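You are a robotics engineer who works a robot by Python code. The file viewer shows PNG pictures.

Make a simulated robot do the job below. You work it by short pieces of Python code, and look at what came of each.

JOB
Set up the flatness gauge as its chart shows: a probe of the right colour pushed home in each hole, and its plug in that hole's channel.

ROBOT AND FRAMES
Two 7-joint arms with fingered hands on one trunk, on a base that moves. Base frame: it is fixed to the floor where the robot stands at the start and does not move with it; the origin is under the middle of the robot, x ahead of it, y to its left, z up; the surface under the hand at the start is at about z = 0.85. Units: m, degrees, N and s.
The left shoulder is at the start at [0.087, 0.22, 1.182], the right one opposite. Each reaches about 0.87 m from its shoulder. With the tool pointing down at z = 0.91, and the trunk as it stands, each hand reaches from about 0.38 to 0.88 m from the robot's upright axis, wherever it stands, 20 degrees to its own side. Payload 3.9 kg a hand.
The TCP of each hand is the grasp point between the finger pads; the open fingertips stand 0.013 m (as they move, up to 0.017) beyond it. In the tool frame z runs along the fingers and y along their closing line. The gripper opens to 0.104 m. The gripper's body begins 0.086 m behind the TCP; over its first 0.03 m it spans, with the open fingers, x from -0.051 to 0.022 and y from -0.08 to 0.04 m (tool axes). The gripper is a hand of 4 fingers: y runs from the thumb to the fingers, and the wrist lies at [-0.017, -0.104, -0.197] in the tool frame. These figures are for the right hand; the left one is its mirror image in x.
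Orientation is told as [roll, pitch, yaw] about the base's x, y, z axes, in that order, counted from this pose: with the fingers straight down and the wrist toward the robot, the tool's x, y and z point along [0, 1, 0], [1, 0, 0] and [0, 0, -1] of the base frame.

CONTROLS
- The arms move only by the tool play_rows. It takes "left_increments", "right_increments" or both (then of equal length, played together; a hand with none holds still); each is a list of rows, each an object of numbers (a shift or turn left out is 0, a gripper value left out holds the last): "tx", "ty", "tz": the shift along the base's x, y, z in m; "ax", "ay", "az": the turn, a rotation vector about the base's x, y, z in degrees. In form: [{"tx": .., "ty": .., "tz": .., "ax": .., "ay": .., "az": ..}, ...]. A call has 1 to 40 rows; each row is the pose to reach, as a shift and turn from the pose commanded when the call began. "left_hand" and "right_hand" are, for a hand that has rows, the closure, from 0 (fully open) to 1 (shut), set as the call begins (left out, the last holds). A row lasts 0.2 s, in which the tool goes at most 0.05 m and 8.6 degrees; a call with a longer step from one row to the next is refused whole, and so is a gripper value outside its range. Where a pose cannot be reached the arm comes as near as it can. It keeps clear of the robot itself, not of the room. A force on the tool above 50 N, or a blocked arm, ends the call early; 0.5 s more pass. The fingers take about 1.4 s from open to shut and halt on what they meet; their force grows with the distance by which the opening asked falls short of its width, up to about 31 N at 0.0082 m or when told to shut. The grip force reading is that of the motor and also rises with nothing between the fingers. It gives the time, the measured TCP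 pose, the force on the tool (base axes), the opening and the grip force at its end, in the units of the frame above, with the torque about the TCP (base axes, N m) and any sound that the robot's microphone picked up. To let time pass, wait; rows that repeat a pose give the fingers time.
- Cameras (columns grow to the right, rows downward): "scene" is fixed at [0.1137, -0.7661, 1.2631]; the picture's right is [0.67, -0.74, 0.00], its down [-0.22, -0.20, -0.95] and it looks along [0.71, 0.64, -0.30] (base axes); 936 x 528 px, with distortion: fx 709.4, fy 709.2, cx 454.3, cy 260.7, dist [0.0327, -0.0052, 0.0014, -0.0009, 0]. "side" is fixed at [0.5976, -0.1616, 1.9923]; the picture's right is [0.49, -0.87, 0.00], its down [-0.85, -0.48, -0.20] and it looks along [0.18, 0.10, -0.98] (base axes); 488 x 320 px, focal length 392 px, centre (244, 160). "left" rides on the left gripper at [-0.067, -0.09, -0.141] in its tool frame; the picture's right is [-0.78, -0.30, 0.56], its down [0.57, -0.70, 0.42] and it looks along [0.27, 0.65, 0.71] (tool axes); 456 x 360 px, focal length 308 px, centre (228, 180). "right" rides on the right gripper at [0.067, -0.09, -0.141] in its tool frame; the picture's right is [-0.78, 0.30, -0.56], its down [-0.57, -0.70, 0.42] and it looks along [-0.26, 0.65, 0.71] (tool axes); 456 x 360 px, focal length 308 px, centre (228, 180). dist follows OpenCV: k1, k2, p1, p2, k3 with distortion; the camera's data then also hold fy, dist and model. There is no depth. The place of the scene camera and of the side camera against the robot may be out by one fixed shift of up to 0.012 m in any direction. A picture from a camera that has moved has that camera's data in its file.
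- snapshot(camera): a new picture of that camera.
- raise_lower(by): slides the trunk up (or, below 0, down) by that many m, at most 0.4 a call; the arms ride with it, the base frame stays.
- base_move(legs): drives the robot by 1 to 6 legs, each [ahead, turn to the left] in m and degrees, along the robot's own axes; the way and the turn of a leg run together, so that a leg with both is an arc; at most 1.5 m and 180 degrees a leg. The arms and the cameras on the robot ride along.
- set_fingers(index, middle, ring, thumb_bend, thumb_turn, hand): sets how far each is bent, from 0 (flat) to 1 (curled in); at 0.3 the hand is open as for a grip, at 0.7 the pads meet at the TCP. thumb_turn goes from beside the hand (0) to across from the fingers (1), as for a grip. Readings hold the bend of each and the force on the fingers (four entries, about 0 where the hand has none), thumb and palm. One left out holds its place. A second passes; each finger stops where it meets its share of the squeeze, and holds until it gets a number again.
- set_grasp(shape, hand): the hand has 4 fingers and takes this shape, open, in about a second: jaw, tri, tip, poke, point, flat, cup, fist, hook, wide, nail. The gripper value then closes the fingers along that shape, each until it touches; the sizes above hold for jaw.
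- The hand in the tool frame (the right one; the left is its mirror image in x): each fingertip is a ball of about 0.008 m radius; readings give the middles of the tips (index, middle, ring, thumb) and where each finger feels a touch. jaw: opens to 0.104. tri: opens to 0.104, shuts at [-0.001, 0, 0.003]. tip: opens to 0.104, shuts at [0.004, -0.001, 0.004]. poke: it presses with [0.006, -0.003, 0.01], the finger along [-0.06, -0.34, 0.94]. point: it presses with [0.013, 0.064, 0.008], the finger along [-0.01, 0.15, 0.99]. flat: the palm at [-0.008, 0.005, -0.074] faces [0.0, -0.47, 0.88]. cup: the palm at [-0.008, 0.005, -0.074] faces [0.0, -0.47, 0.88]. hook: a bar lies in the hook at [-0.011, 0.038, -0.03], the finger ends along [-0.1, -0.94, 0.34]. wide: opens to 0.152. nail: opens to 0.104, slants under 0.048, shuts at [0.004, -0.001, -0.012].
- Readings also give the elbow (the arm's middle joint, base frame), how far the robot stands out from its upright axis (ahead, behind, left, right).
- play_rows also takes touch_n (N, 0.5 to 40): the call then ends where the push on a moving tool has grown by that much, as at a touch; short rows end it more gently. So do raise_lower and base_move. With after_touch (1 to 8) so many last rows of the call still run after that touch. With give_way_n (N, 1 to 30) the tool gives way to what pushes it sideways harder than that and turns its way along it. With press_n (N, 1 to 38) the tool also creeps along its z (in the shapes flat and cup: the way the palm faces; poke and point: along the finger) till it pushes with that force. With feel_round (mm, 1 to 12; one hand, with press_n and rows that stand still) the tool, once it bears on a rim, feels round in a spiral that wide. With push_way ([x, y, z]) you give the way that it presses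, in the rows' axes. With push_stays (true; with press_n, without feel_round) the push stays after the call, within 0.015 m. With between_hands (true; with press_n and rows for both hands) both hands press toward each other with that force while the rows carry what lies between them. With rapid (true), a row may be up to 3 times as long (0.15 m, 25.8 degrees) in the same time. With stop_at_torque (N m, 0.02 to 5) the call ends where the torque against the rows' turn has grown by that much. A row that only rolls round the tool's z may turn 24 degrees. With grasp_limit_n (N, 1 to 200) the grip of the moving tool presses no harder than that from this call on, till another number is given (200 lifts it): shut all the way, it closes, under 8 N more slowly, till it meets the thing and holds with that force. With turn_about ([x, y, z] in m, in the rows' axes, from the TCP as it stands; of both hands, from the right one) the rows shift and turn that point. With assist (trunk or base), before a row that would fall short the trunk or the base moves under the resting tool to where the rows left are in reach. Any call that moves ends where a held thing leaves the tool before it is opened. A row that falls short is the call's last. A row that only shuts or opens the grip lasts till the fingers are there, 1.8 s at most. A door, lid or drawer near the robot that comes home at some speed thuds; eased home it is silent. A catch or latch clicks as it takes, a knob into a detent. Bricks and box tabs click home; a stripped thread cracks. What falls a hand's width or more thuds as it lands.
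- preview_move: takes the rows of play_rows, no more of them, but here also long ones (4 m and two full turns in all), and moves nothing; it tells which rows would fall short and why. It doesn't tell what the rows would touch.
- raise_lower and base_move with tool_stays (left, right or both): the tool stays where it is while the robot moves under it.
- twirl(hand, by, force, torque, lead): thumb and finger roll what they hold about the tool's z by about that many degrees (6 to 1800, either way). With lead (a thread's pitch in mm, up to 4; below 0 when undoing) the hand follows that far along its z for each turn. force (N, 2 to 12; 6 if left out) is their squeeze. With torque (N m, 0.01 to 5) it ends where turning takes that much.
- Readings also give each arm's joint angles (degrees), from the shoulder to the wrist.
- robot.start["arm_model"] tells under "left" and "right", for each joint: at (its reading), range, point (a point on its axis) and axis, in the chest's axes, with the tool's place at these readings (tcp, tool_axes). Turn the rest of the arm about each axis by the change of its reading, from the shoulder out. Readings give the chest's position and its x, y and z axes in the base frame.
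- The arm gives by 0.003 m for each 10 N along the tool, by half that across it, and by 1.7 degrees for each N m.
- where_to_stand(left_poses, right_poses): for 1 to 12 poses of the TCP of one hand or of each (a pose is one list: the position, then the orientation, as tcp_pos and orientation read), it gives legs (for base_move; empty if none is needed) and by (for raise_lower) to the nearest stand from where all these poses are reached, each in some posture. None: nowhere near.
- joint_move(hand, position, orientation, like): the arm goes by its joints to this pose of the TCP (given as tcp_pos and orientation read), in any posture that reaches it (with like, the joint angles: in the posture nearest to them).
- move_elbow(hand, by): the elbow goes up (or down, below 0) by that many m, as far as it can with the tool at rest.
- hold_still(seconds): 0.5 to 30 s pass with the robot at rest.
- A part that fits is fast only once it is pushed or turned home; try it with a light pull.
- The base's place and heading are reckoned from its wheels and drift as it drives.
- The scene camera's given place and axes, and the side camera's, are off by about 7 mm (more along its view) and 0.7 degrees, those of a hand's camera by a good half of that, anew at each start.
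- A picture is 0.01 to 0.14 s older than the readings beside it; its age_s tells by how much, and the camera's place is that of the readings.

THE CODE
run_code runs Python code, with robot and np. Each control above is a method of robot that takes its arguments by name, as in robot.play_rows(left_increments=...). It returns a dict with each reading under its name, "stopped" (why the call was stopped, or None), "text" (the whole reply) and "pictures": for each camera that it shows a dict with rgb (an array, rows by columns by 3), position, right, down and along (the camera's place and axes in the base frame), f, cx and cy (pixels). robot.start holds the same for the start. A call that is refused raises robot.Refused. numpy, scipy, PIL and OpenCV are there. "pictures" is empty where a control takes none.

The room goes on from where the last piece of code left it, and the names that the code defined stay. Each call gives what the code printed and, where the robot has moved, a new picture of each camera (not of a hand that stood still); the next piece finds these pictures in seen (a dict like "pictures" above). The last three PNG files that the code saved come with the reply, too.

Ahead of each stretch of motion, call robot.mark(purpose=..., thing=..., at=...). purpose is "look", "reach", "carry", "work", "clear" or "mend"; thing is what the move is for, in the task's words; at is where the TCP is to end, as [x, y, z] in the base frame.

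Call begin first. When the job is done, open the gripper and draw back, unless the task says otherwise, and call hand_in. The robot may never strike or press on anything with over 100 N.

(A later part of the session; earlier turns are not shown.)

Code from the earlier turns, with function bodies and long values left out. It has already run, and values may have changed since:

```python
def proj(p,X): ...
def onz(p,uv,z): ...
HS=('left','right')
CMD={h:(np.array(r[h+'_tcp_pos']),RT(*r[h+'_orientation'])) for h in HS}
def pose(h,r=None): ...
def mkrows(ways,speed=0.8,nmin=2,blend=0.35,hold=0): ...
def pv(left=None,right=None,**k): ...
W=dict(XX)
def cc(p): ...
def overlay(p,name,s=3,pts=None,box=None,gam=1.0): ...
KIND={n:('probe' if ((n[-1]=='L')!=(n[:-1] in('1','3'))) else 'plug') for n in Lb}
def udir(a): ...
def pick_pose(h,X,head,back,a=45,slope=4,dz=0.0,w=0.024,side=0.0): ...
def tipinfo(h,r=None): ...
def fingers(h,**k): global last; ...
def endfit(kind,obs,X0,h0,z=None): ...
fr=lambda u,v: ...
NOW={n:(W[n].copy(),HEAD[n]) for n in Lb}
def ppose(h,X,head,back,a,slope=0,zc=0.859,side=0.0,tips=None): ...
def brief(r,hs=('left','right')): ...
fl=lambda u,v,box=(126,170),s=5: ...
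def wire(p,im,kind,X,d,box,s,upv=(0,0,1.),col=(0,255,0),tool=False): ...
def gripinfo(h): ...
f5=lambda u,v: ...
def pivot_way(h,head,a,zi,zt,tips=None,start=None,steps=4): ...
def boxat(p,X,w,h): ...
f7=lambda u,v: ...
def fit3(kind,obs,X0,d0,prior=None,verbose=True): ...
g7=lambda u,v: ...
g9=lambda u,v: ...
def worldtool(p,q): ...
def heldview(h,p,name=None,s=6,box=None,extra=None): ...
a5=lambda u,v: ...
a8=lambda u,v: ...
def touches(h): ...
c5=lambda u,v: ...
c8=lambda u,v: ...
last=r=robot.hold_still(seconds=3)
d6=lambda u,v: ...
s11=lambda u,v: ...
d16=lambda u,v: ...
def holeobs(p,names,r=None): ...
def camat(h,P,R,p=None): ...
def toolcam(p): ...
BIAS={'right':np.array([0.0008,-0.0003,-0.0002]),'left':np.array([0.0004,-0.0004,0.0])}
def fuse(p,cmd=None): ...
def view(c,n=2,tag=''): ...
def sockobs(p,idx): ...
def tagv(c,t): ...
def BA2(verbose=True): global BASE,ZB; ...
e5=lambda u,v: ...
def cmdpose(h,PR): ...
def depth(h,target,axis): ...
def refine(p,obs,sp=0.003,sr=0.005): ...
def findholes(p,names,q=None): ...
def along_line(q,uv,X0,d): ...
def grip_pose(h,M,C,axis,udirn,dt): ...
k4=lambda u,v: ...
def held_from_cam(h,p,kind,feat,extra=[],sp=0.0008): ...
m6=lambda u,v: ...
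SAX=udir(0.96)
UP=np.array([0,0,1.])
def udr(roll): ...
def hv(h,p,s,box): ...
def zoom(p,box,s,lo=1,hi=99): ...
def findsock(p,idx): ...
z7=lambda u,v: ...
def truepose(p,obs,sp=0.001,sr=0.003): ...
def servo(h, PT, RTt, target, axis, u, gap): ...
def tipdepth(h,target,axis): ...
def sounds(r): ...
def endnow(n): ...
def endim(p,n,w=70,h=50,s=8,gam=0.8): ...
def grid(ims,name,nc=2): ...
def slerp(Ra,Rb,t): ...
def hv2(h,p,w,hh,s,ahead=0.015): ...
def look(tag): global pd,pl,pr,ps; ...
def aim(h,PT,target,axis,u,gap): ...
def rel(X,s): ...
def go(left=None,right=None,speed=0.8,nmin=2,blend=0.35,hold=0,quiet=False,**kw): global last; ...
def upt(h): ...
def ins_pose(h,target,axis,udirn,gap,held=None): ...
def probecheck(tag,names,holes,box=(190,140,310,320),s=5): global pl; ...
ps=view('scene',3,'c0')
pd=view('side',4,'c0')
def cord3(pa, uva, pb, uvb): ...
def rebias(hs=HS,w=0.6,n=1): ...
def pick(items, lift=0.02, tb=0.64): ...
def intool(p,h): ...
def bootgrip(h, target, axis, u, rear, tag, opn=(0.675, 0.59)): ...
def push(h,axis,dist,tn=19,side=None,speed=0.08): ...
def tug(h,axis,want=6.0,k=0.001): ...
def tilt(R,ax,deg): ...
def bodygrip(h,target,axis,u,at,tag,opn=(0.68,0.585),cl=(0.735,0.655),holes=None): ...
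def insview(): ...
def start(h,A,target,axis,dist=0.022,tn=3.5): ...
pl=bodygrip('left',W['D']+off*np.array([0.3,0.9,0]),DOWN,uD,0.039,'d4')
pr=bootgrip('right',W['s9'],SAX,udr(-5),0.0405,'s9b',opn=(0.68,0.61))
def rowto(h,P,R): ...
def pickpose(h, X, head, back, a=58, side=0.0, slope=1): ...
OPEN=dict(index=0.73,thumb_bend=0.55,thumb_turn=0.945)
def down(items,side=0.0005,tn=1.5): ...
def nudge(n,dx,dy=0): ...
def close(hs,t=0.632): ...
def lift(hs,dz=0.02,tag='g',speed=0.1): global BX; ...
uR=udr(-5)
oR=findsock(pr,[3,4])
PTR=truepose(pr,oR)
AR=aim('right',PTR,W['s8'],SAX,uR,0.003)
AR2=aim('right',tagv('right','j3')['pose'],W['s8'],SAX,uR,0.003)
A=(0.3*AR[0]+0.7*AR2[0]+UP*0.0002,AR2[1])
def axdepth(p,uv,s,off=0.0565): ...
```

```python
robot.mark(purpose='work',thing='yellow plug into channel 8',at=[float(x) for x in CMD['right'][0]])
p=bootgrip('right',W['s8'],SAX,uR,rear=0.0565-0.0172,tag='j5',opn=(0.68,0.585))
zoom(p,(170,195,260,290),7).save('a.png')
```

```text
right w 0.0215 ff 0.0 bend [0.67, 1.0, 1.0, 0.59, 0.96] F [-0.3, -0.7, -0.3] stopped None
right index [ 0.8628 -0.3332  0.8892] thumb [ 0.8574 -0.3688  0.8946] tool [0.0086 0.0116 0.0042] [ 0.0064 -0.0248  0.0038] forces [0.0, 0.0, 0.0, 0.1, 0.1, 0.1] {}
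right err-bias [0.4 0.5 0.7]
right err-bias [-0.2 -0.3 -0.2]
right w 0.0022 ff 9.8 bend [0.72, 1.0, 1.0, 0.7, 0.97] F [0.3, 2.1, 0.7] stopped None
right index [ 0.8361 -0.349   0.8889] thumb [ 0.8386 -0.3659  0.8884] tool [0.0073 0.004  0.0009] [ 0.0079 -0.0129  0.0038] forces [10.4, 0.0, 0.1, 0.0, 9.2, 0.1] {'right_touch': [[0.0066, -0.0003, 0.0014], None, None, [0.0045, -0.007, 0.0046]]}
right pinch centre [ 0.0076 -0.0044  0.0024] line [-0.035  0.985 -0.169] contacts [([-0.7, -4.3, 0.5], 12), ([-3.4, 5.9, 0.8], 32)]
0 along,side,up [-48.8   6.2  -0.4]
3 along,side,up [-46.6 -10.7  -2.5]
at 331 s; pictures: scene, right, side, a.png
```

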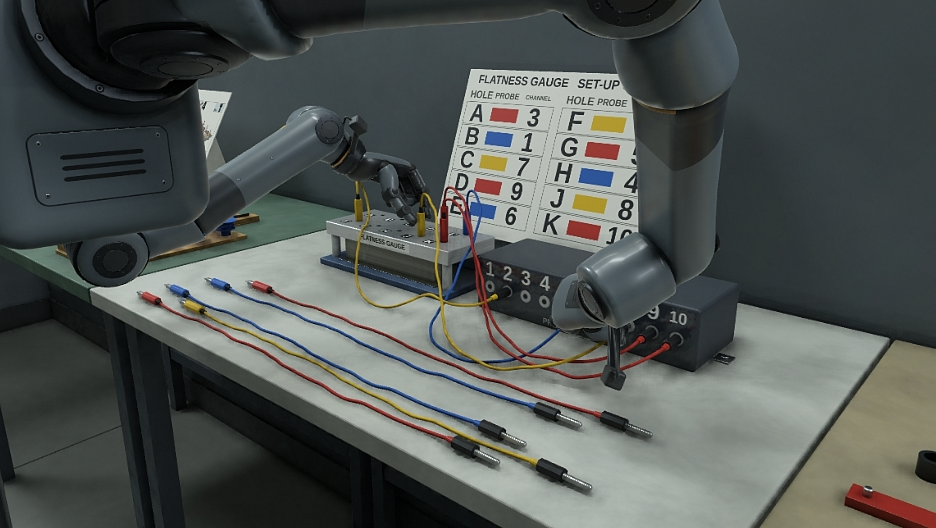

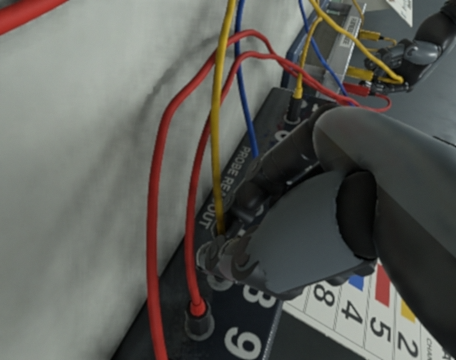

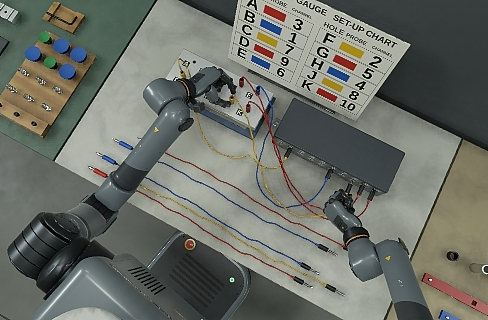

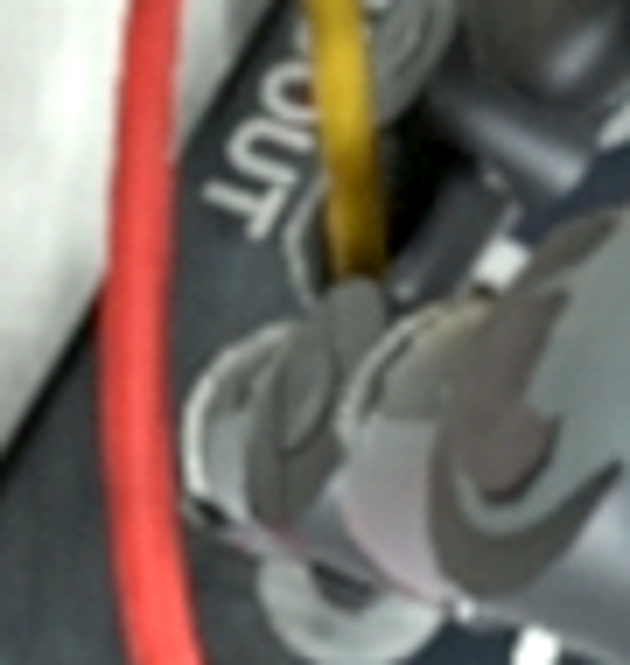

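```python
r=push('right',SAX,0.028,tn=19); print(r['right_wrist_force'])
P,R=pose('right')
for i in (0,3): print(i,rel(P+R@np.array(r['right_fingertips'][i]),'s8'))
```

```text
t 333.6 stopped: stopped in row 8 (right hand): the force on the tool changed by as much as was asked; the commanded pose now lies on the row's line, as far along as the tool got
right tcp [0.8542, -0.3509, 0.8948] [-56.6, 5.1, 90.7] F [-2.1, 0.7, 0.0] T [0.02, 0.03, -0.04] w 0.0027 ff 6.7 q [85, 65, -124, 88, -122, -25, 141]
  | heard: snap
[7.2, 0.0, 0.0, 0.1, 6.9, 0.0] cmd [14.8  1.9  0.6] moved [14.8  1.4 -1.1]
right pinch centre [ 0.0072 -0.0049  0.0005] line [ 0.0055  0.997  -0.0767] contacts [([-1.4, -5.0, 0.4], 15), ([-2.7, 4.7, 1.9], 38)]
[-2.1, 0.7, 0.0]
0 [-34.8   7.7  -1.5]
3 [-33.6 -10.5  -0.6]
at 334 s; pictures: scene, right, side
```

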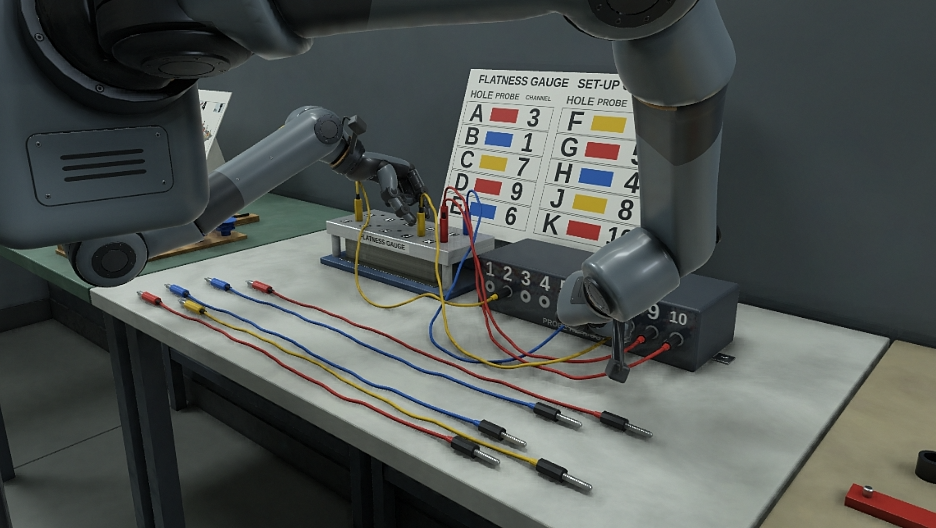

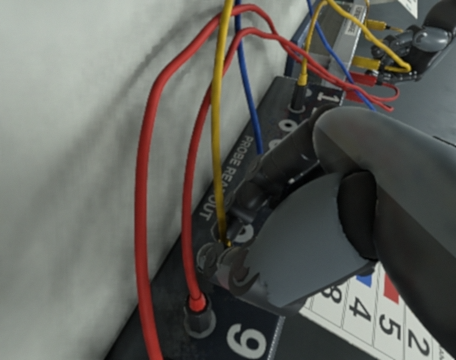

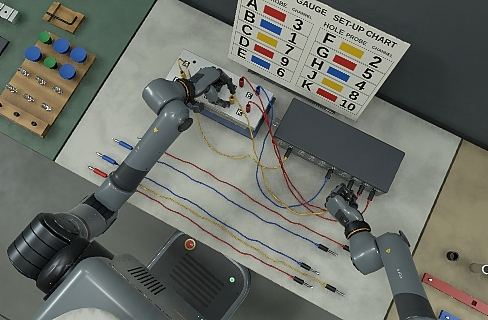

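```python
r=tug('right',SAX,want=4,k=0.0009)
robot.mark(purpose='clear',thing='yellow plug in channel 8',at=[float(x) for x in CMD['right'][0]])
fingers('right',index=0.68,thumb_bend=0.585,thumb_turn=0.945); rebias(w=0.6)
look('j6')
print(NOW.keys(), {k:KIND[k] for k in KIND})
grid([zoom(pr,(170,195,260,300),6),endim(pd,'9L',50,40,11),endim(ps,'9L',70,55,8),endim(ps,'9R',90,70,6),endim(pd,'9R',50,40,11)],'a.png',3)
```

```text
t 334.8 stopped: None
right tcp [0.8511, -0.3504, 0.8931] [-56.9, 5.0, 90.9] F [3.4, 0.0, -0.5] T [0.01, -0.03, -0.02] w 0.0018 ff 8.1 q [84, 66, -124, 89, -121, -25, 140]
mean [4.54, -1.03, 0.15] [7.7, 0.0, 0.0, 0.0, 9.3, 0.0] cmd [-5.5  0.3  0. ] moved [-3.1  0.5 -1.7]
right pinch centre [ 0.0068 -0.0046  0.0025] line [ 0.0748  0.9841 -0.1611] contacts [([-2.8, -4.7, -0.2], 29), ([-3.1, 6.3, 0.5], 33)]
right w 0.0213 ff 0.1 bend [0.68, 1.0, 1.0, 0.59, 0.96] F [0.6, -0.4, -0.4] stopped None
right index [ 0.8465 -0.3396  0.884 ] thumb [ 0.8468 -0.3761  0.8884] tool [0.0078 0.0106 0.0037] [ 0.0069 -0.0261  0.0028] forces [0.0, 0.1, 0.0, 0.1, 0.0, 0.0] {}
left err-bias [-1.1  1.3  0.7]
right err-bias [-0.9  0.  -3.7]
dict_keys(['1L', '2L', '3L', '4L', '5L', '6L', '7L', '8L', '9L', '10L', '1R', '2R', '3R', '4R', '5R', '6R', '7R', '8R', '9R', '10R']) {'1L': 'plug', '2L': 'probe', '3L': 'plug', '4L': 'probe', '5L': 'probe', '6L': 'probe', '7L': 'probe', '8L': 'probe', '9L': 'probe', '10L': 'probe', '1R': 'probe', '2R': 'plug', '3R': 'probe', '4R': 'plug', '5R': 'plug', '6R': 'plug', '7R': 'plug', '8R': 'plug', '9R': 'plug', '10R': 'plug'}
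at 336 s; pictures: scene, right, side, a.png
```

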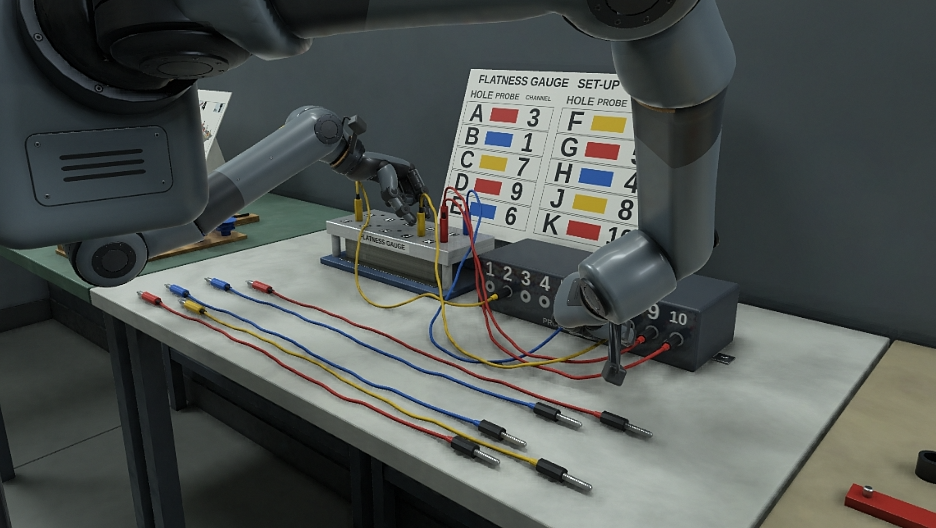

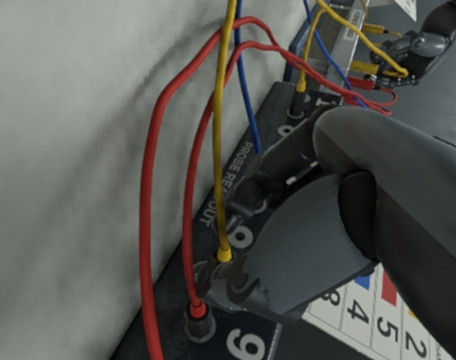

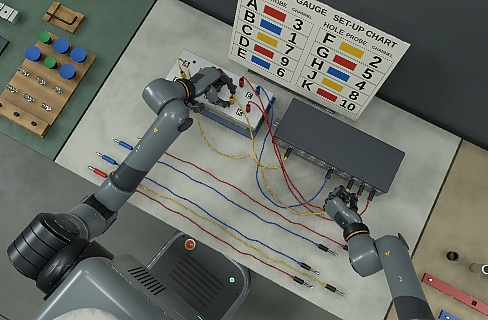

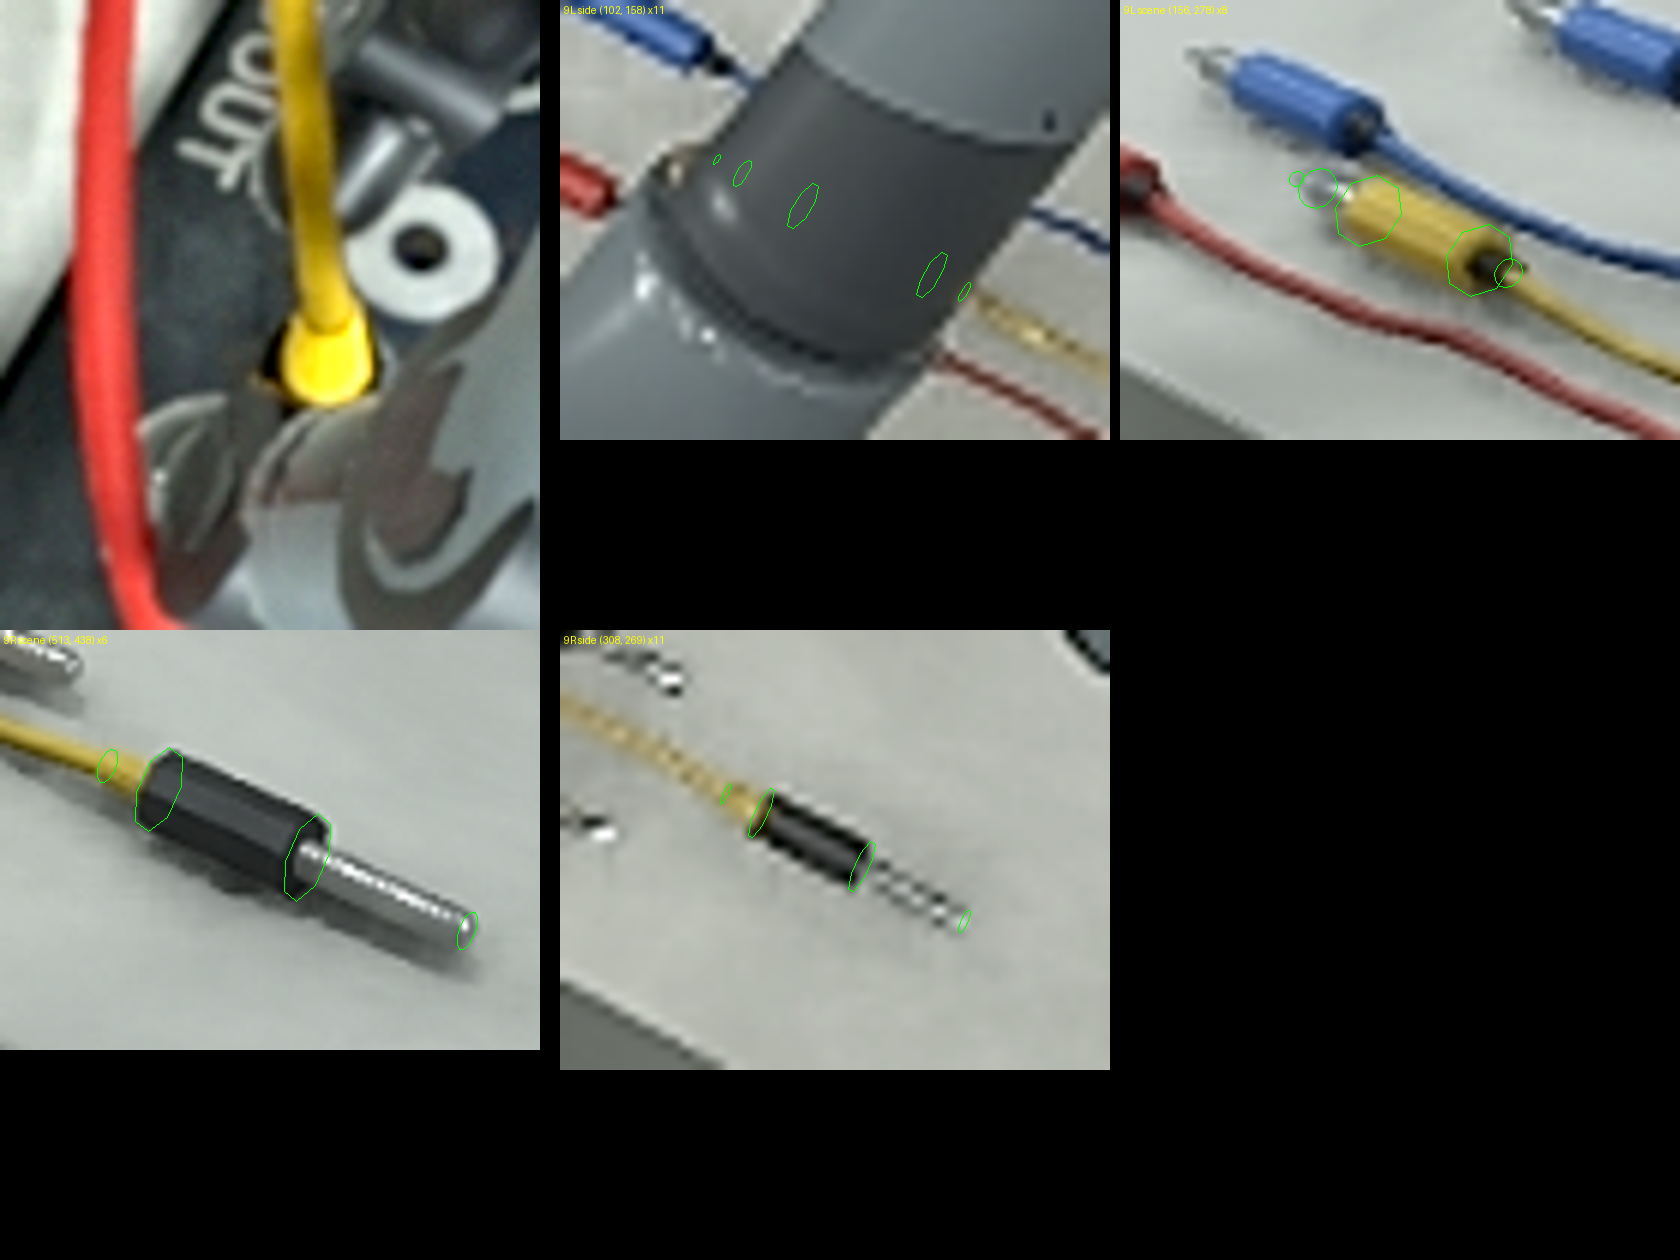

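```python
BIAS['right']=BIAS['right']+np.array([0,0,0.0018])
def reachways(nL,nR,uclear=98,midL=None,midR=None):
    Pl,Rl=CMD['left']; Pr,Rr=CMD['right']
    cl=(Pl+udir(uclear)*0.03+UP*0.032,Rl); cr=(Pr-SAX*0.02+UP*0.04,Rr)
    HL=pickpose('left',*NOW[nL],0.010); HR=pickpose('right',*NOW[nR],0.006)
    HL=(HL[0]+UP*0.03,HL[1]); HR=(HR[0]+UP*0.03,HR[1])
    midL=midL or [np.array([0.80,0.10,1.04])]
    wl=[cl]+[(m,slerp(Rl,HL[1],0.12*(i+1))) for i,m in enumerate(midL)]+[(HL[0]+np.array([0.035,-0.02,0.06]),slerp(Rl,HL[1],0.85)),HL]
    midR=midR or [np.array([0.76,-0.37,0.97])]
    wr=[cr]+[(m,slerp(Rr,HR[1],0.2*(i+1))) for i,m in enumerate(midR)]+[(HR[0]+np.array([0.03,0.01,0.045]),slerp(Rr,HR[1],0.85)),HR]
    return wl,wr
wl,wr=reachways('9L','9R')
print([np.round(w[0],3).tolist() for w in wl],[np.round(w[0],3).tolist() for w in wr])
pv(left=wl,right=wr,speed=0.8)
```

```text
[[0.909, 0.099, 0.997], [0.8, 0.1, 1.04], [0.624, 0.187, 0.958], [0.589, 0.207, 0.898]] [[0.819, -0.35, 0.936], [0.76, -0.37, 0.97], [0.625, -0.425, 0.941], [0.595, -0.435, 0.896]]
rows 17
left hand would fall short: row 7, 8, 9, 10, 11, 12, 13, 14, 15, 16, 17 (row 7: the arm would meet the robot's body; short by 0.004 m and 1.0 degrees; another posture of the arm reaches the last pose; with assist the robot looks for a place from which the rows are in reach)
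left fingertips at the last pose, as now bent (base frame): [[0.603, 0.204, 0.886], [0.594, 0.162, 0.936], [0.592, 0.168, 0.955], [0.566, 0.2, 0.891]]
right fingertips at the last pose, as now bent (base frame): [[0.616, -0.435, 0.883], [0.605, -0.395, 0.934], [0.603, -0.401, 0.953], [0.579, -0.433, 0.888]]
at 336 s; pictures: scene, side
```

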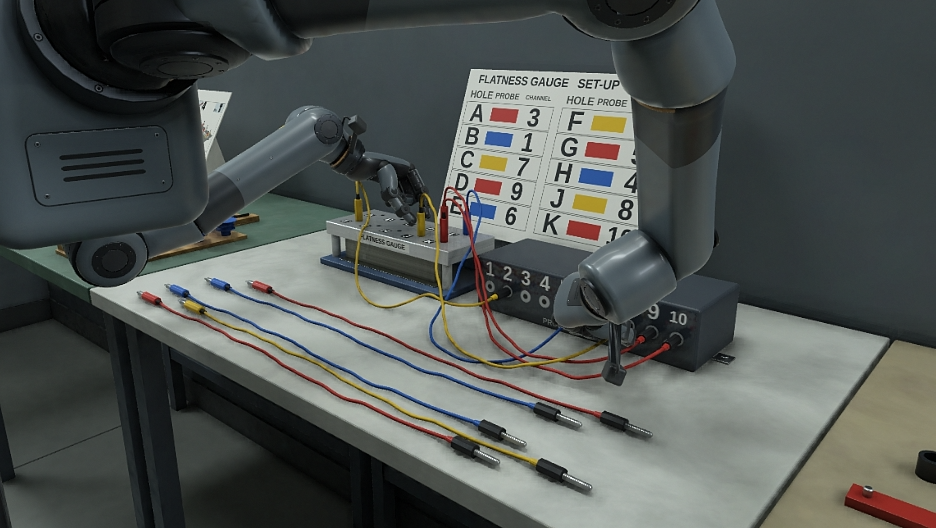

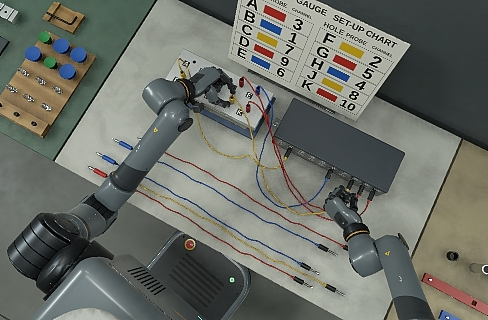

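```python
Pl,Rl=CMD['left']; HL=wl[-1]; cl=wl[0]
def pvt(left=None,right=None,**k):
    ways={h:w for h,w in (('left',left),('right',right)) if w}
    rows=mkrows(ways,**k); t=robot.preview_move(**rows)['text']; return len(list(rows.values())[0]),' | '.join(l for l in t.split('\n') if 'fingertips' not in l)[:200]
for m,t in [((0.82,0.12,1.04),0.3),((0.82,0.16,1.04),0.3),((0.80,0.18,1.04),0.5),((0.82,0.12,1.04),0.5),((0.80,0.2,1.05),0.25)]:
    w=[cl,(np.array(m),slerp(Rl,HL[1],t)),(HL[0]+np.array([0.05,0.0,0.06]),slerp(Rl,HL[1],0.9)),HL]
    print(m,t,pvt(left=w,right=wr))
```

```text
(0.82, 0.12, 1.04) 0.3 (16, 'every row is in reach')
(0.82, 0.16, 1.04) 0.3 (16, 'every row is in reach')
(0.8, 0.18, 1.04) 0.5 (16, 'every row is in reach')
(0.82, 0.12, 1.04) 0.5 (17, 'every row is in reach')
(0.8, 0.2, 1.05) 0.25 (17, 'every row is in reach')
at 336 s; pictures: scene, side
```

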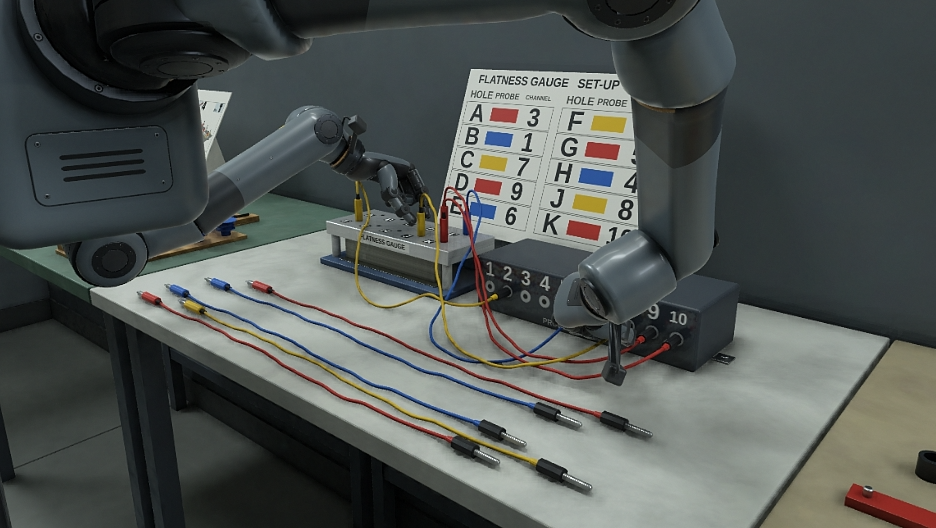

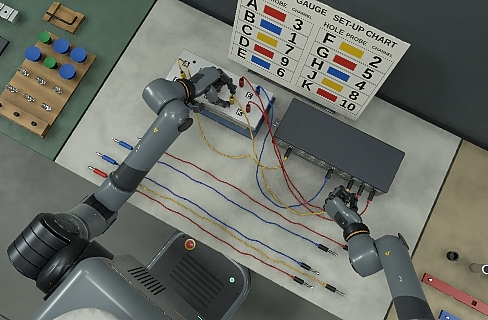

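```python
def reach(nL,nR,uclear=98,midL=(0.82,0.13,1.04),tL=0.35,midR=(0.76,-0.37,0.97),name='lead',run=True,clL=None):
    Pl,Rl=CMD['left']; Pr,Rr=CMD['right']
    cl=(Pl+(udir(uclear)*0.028+UP*0.03 if clL is None else np.array(clL)),Rl); cr=(Pr-SAX*0.02+UP*0.038,Rr)
    HL=pickpose('left',*NOW[nL],0.010); HR=pickpose('right',*NOW[nR],0.006)
    HL=(HL[0]+UP*0.03,HL[1]); HR=(HR[0]+UP*0.03,HR[1])
    wl=[(np.array(midL),slerp(Rl,HL[1],tL)),(HL[0]+np.array([0.045,0.0,0.06]),slerp(Rl,HL[1],0.9)),HL]
    wr=[(np.array(midR),slerp(Rr,HR[1],0.2)),(HR[0]+np.array([0.03,0.01,0.045]),slerp(Rr,HR[1],0.85)),HR]
    t=pvt(left=[cl]+wl,right=[cr]+wr); print(t)
    if not run or 'every row' not in t[1]: return False
    robot.mark(purpose='clear',thing='seated probe and plug',at=[float(x) for x in cl[0]])
    go(left=[cl],right=[cr],speed=0.5,quiet=True)
    robot.mark(purpose='reach',thing=name,at=[float(x) for x in HL[0]-UP*0.03])
    r=go(left=wl,right=wr,speed=0.8)
    for h in HS: fingers(h,**OPEN)
    rebias(); return True
def pickview(nL,nR,tag):
    look(tag); grid([endim(pl,nL,150,120,5,0.7),endim(pr,nR,150,120,5,0.7),endim(pd,nL,62,45,12),endim(ps,nR,125,90,6)],'a.png',2)
if reach('9L','9R',name='yellow lead: probe and plug'): pickview('9L','9R','h9')
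```

```text
(16, 'every row is in reach')
t 340.5 stopped: None
left tcp [0.5917, 0.2019, 0.8946] [57.9, 5.2, 5.6] F [0.1, -0.3, 0.2] T [0.01, 0.0, -0.01] w 0.0223 ff 0.1 q [-35, 26, -41, 127, -63, -99, 29]
right tcp [0.6059, -0.4324, 0.8934] [-56.4, 5.2, -3.5] F [0.1, 0.2, -0.8] T [0.04, -0.02, 0.0] w 0.0207 ff 0.0 q [54, 69, -117, 134, -4, -107, 76]
left w 0.0158 ff 0.2 bend [0.73, 1.0, 1.0, 0.6, 0.95] F [0.0, 0.2, -0.6] stopped None
left index [0.5928 0.1983 0.8886] thumb [0.5618 0.198  0.8896] tool [-0.0068  0.0009  0.    ] [-0.0068 -0.03    0.0033] forces [0.1, 0.0, 0.1, 0.0, 0.1, 0.0] {}
right w 0.0159 ff 0.1 bend [0.73, 1.0, 1.0, 0.6, 0.96] F [0.5, -0.7, -0.2] stopped None
right index [ 0.6064 -0.4283  0.888 ] thumb [ 0.5774 -0.4296  0.8885] tool [ 0.007   0.0005 -0.0004] [ 0.007  -0.0283  0.0033] forces [0.1, 0.0, 0.1, 0.0, 0.0, 0.0] {}
left err-bias [-0.6 -2.3 -1.8]
right err-bias [ 1.1  2.2 -2.6]
at 342 s; pictures: scene, right, left, side, a.png
```

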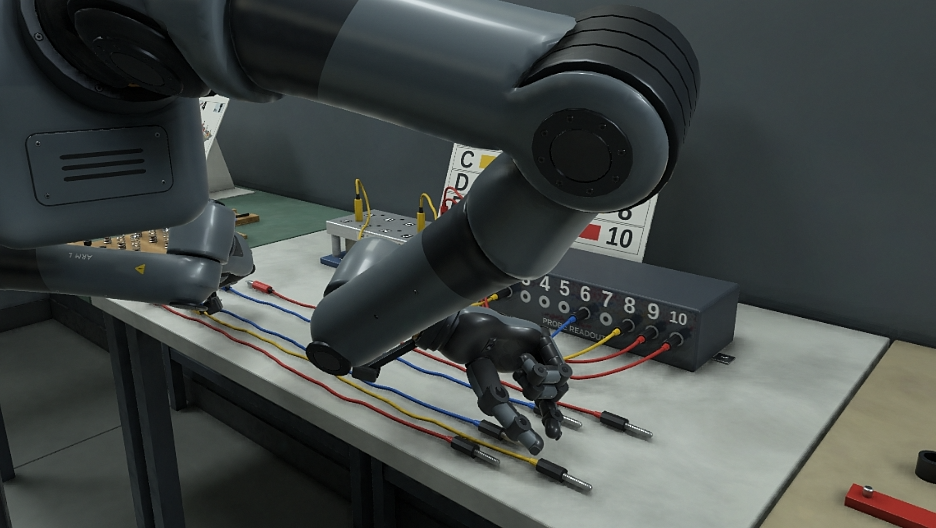

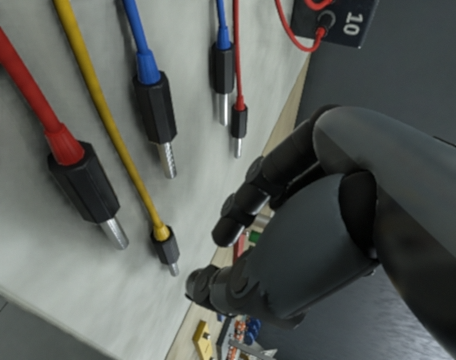

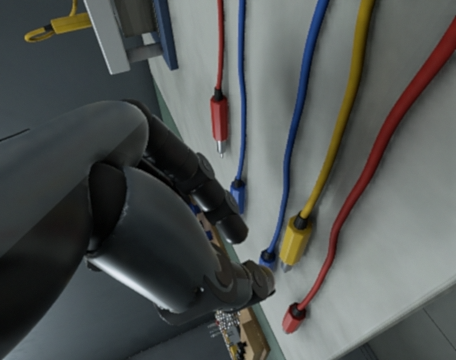

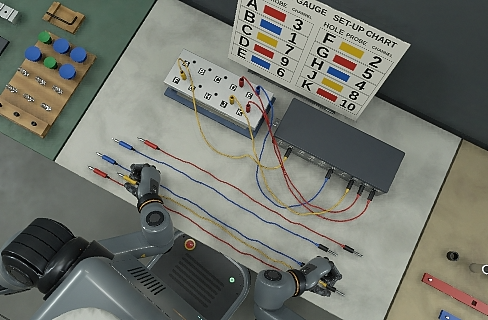

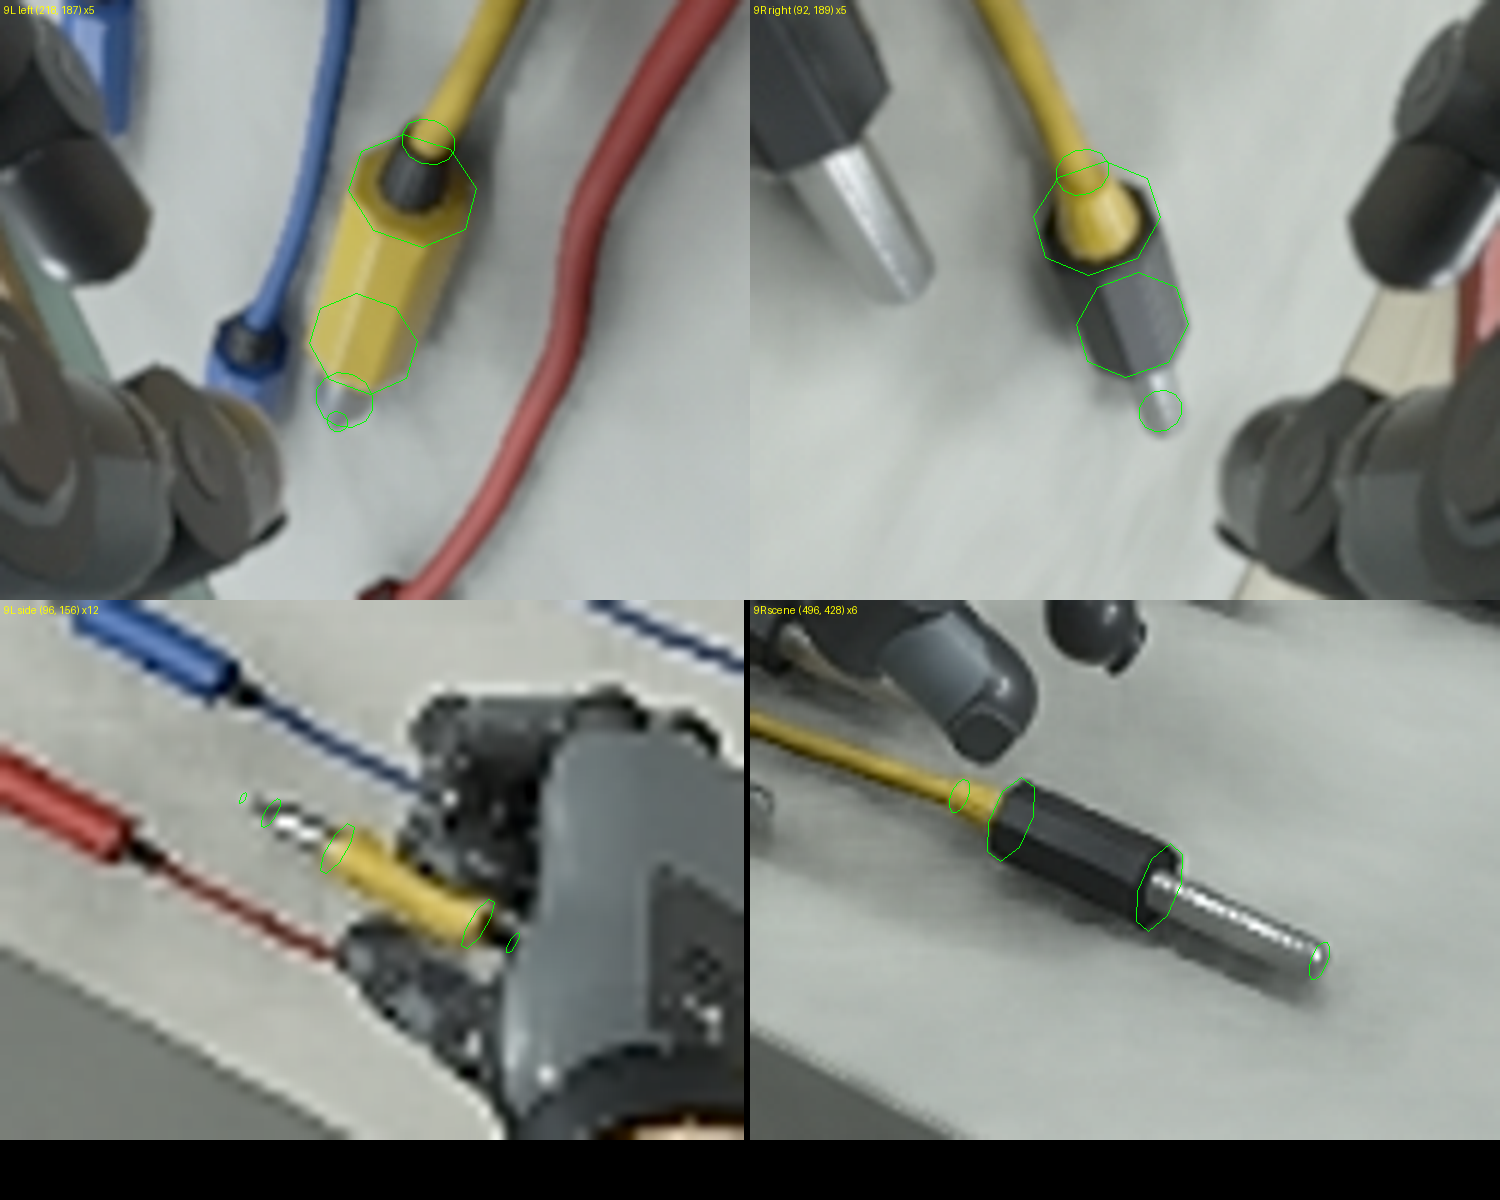

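```python
q=cc(pl)
for uv in [(650,70),(605,160),(575,240),(570,330),(530,420)]: print('red',np.round(onz(q,(218+uv[0]/5,187+uv[1]/5),0.852),4))
for uv in [(335,20),(315,130),(292,230)]: print('blue',np.round(onz(q,(218+uv[0]/5,187+uv[1]/5),0.852),4))
print(NOW['9L'],NOW['9R'])
P,R=pickpose('left',*NOW['9L'],0.010,side=0.0005); P=P+BIAS['left']
print([np.round(P+R@np.array(last['left_fingertips'][i]),4) for i in (0,3)])
```

```text
red [0.565  0.1488 0.852 ]
red [0.5646 0.1631 0.852 ]
red [0.5633 0.1765 0.852 ]
red [0.5589 0.1883 0.852 ]
red [0.5573 0.2094 0.852 ]
blue [0.6053 0.195  0.852 ]
blue [0.6041 0.2192 0.852 ]
blue [0.6039 0.2478 0.852 ]
(array([0.58  , 0.212 , 0.8566]), np.float64(91.3)) (array([ 0.5927, -0.4391,  0.8566]), np.float64(-88.7))
[array([0.5939, 0.2007, 0.8604]), array([0.5629, 0.2002, 0.8614])]
at 342 s; pictures: none, as the robot has not moved
```

```python
T=down({'left':('9L',0.010),'right':('9R',0.006)})
close(HS)
for h in HS: print(h,last[h+'_wrist_force'],last[h+'_grip_width'])
```

```text
t 344.7 stopped: stopped in row 4 (left hand): the force on the tool changed by as much as was asked; the commanded pose now lies on the row's line, as far along as the tool got
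left tcp [0.595, 0.2051, 0.8643] [57.6, 5.3, 5.7] F [0.1, -0.4, 0.9] T [0.0, -0.02, 0.0] w 0.0159 ff 0.0 q [-35, 26, -40, 122, -62, -96, 33]
dz [ 0.   0.  -1.9] [0.0, 0.0, 0.0, 0.0, 0.0, 0.1]
left touch world []
left index [0.5957 0.2015 0.8585] thumb [0.5647 0.2012 0.8596] tool [-0.0068  0.0009  0.    ] [-0.0068 -0.03    0.0033] forces [0.0, 0.0, 0.0, 0.0, 0.0, 0.1] {}
t 346.0 stopped: stopped in row 4 (right hand): the force on the tool changed by as much as was asked; the commanded pose now lies on the row's line, as far along as the tool got
right tcp [0.6065, -0.4364, 0.8632] [-56.6, 5.1, -3.6] F [-0.7, 0.6, 0.7] T [0.01, 0.02, 0.0] w 0.0157 ff 1.0 q [51, 66, -117, 129, -5, -105, 77]
dz [ 0.  0. -3.] [1.2, 0.0, 0.0, 0.0, 0.4, 0.0]
right touch world [[0.6045, -0.4378, 0.8496], None, None, [0.571, -0.4386, 0.8494]]
right index [ 0.6068 -0.4322  0.8576] thumb [ 0.5755 -0.4331  0.8585] tool [ 0.007   0.0005 -0.0004] [ 0.007  -0.0306  0.003 ] forces [1.2, 0.0, 0.0, 0.0, 0.4, 0.0] {'right_touch': [[0.0106, -0.0007, 0.0088], None, None, [0.0117, -0.0339, 0.013]]}
left w 0.0092 ff 11.2 bend [0.72, 1.0, 1.0, 0.61, 0.96] F [-0.5, 0.8, 3.9] stopped None
left index [0.5983 0.203  0.8587] thumb [0.5732 0.2015 0.8595] tool [-0.0068  0.0056  0.0014] [-0.0075 -0.0195  0.0031] forces [11.2, 0.0, 0.1, 0.0, 11.8, 0.0] {'left_touch': [[-0.0078, 0.0004, 0.0016], None, None, [-0.0081, -0.0143, 0.0034]]}
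left pinch centre [-0.0072 -0.0069  0.0022] line [ 0.0278  0.9973 -0.0675] contacts [([-1.0, -5.2, 0.2], 9), ([-0.6, 5.2, 0.3], 11)]
left touch world [[0.5931, 0.2021, 0.8582], None, None, [0.5783, 0.202, 0.8584]]
right w 0.01 ff 10.9 bend [0.72, 1.0, 1.0, 0.6, 0.95] F [1.2, 0.3, 3.9] stopped None
right index [ 0.6105 -0.4321  0.8585] thumb [ 0.5854 -0.4303  0.8587] tool [0.0068 0.0048 0.0009] [ 0.0086 -0.0203  0.0018] forces [11.3, 0.1, 0.1, 0.0, 9.7, 0.0] {'right_touch': [[0.0095, 0.0012, 0.003], None, None, [0.0075, -0.0136, 0.0034]]}
right pinch centre [ 0.0077 -0.0077  0.0014] line [-0.0715  0.9968 -0.0357] contacts [([2.7, -3.6, 2.1], 39), ([-1.1, 6.7, 1.6], 16)]
right touch world [[0.6066, -0.4321, 0.8554], None, None, [0.5919, -0.4327, 0.8582]]
left [-0.4, 0.5, 4.1] 0.0092
right [1.2, 0.3, 3.9] 0.01
at 349 s; pictures: scene, right, left, side
```

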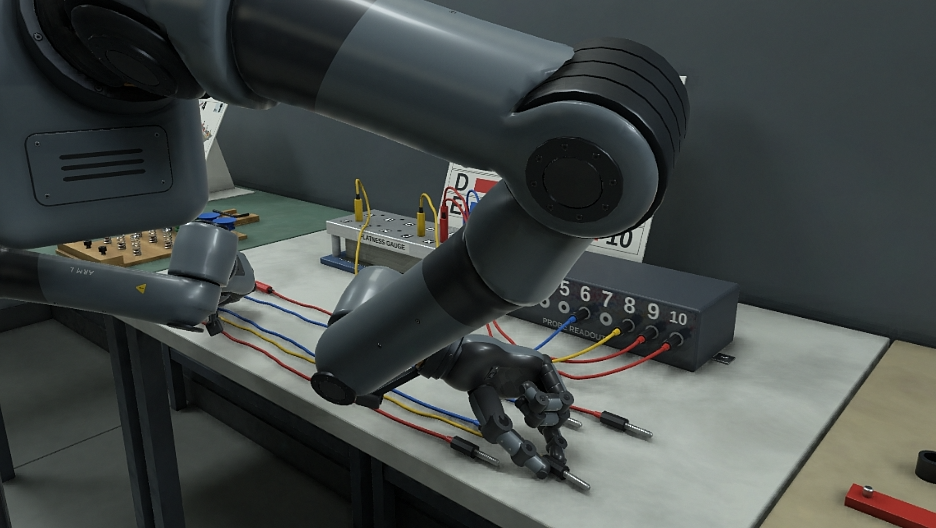

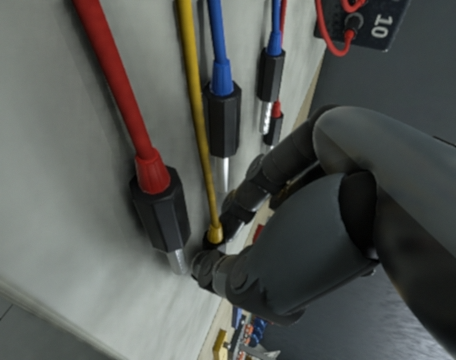

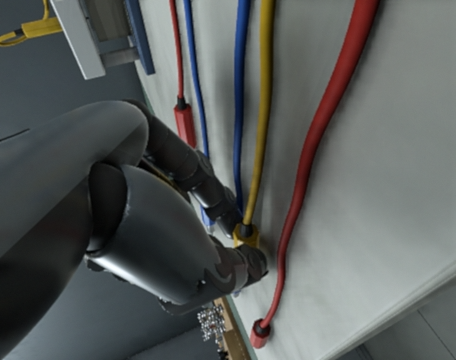

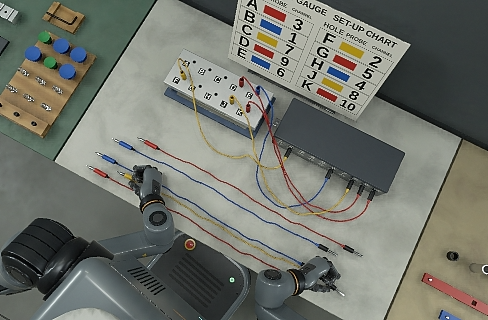

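```python
robot.mark(purpose='carry',thing='yellow lead: probe to hole C, plug to channel 7',at=[0.970,0.120,1.0])
lift(HS,tag='g9')
```

```text
t 350.7 stopped: None
left tcp [0.5938, 0.2008, 0.885] [57.7, 5.2, 5.7] F [0.2, -0.7, -0.5] T [0.02, 0.0, -0.01] w 0.0092 ff 10.6 q [-35, 26, -41, 125, -63, -98, 30]
right tcp [0.6058, -0.4334, 0.8844] [-56.4, 5.2, -3.5] F [-0.2, 0.8, -0.3] T [0.01, 0.03, 0.0] w 0.009 ff 9.9 q [52, 68, -116, 132, -5, -106, 76]
left pinch centre [-0.0082 -0.0067  0.0017] line [ 0.113   0.9932 -0.0283] contacts [([-2.4, -5.4, 1.1], 20), ([-0.3, 5.9, 0.8], 13)]
[10.5, 0.1, 0.0, 0.0, 10.7, 0.0] [0.72, 1.0, 1.0, 0.61, 0.95]
right pinch centre [ 0.0062 -0.0104  0.0021] line [ 0.0818  0.9771 -0.1962] contacts [([-0.5, -4.2, 2.6], 20), ([1.0, 6.6, -0.3], 10)]
[10.0, 0.1, 0.1, 0.1, 10.4, 0.0] [0.73, 1.0, 1.0, 0.7, 0.98]
left err-bias [0.6 0.6 0.7]
right err-bias [ 0.2 -0.8  1.2]
{'rs': (537, 430, 617, 480), 'rd': (320, 270, 360, 305), 'ld': (105, 154, 145, 189), 'ls': (154, 265, 234, 315)}
at 351 s; pictures: scene, right, left, side, a.png, b.png
```

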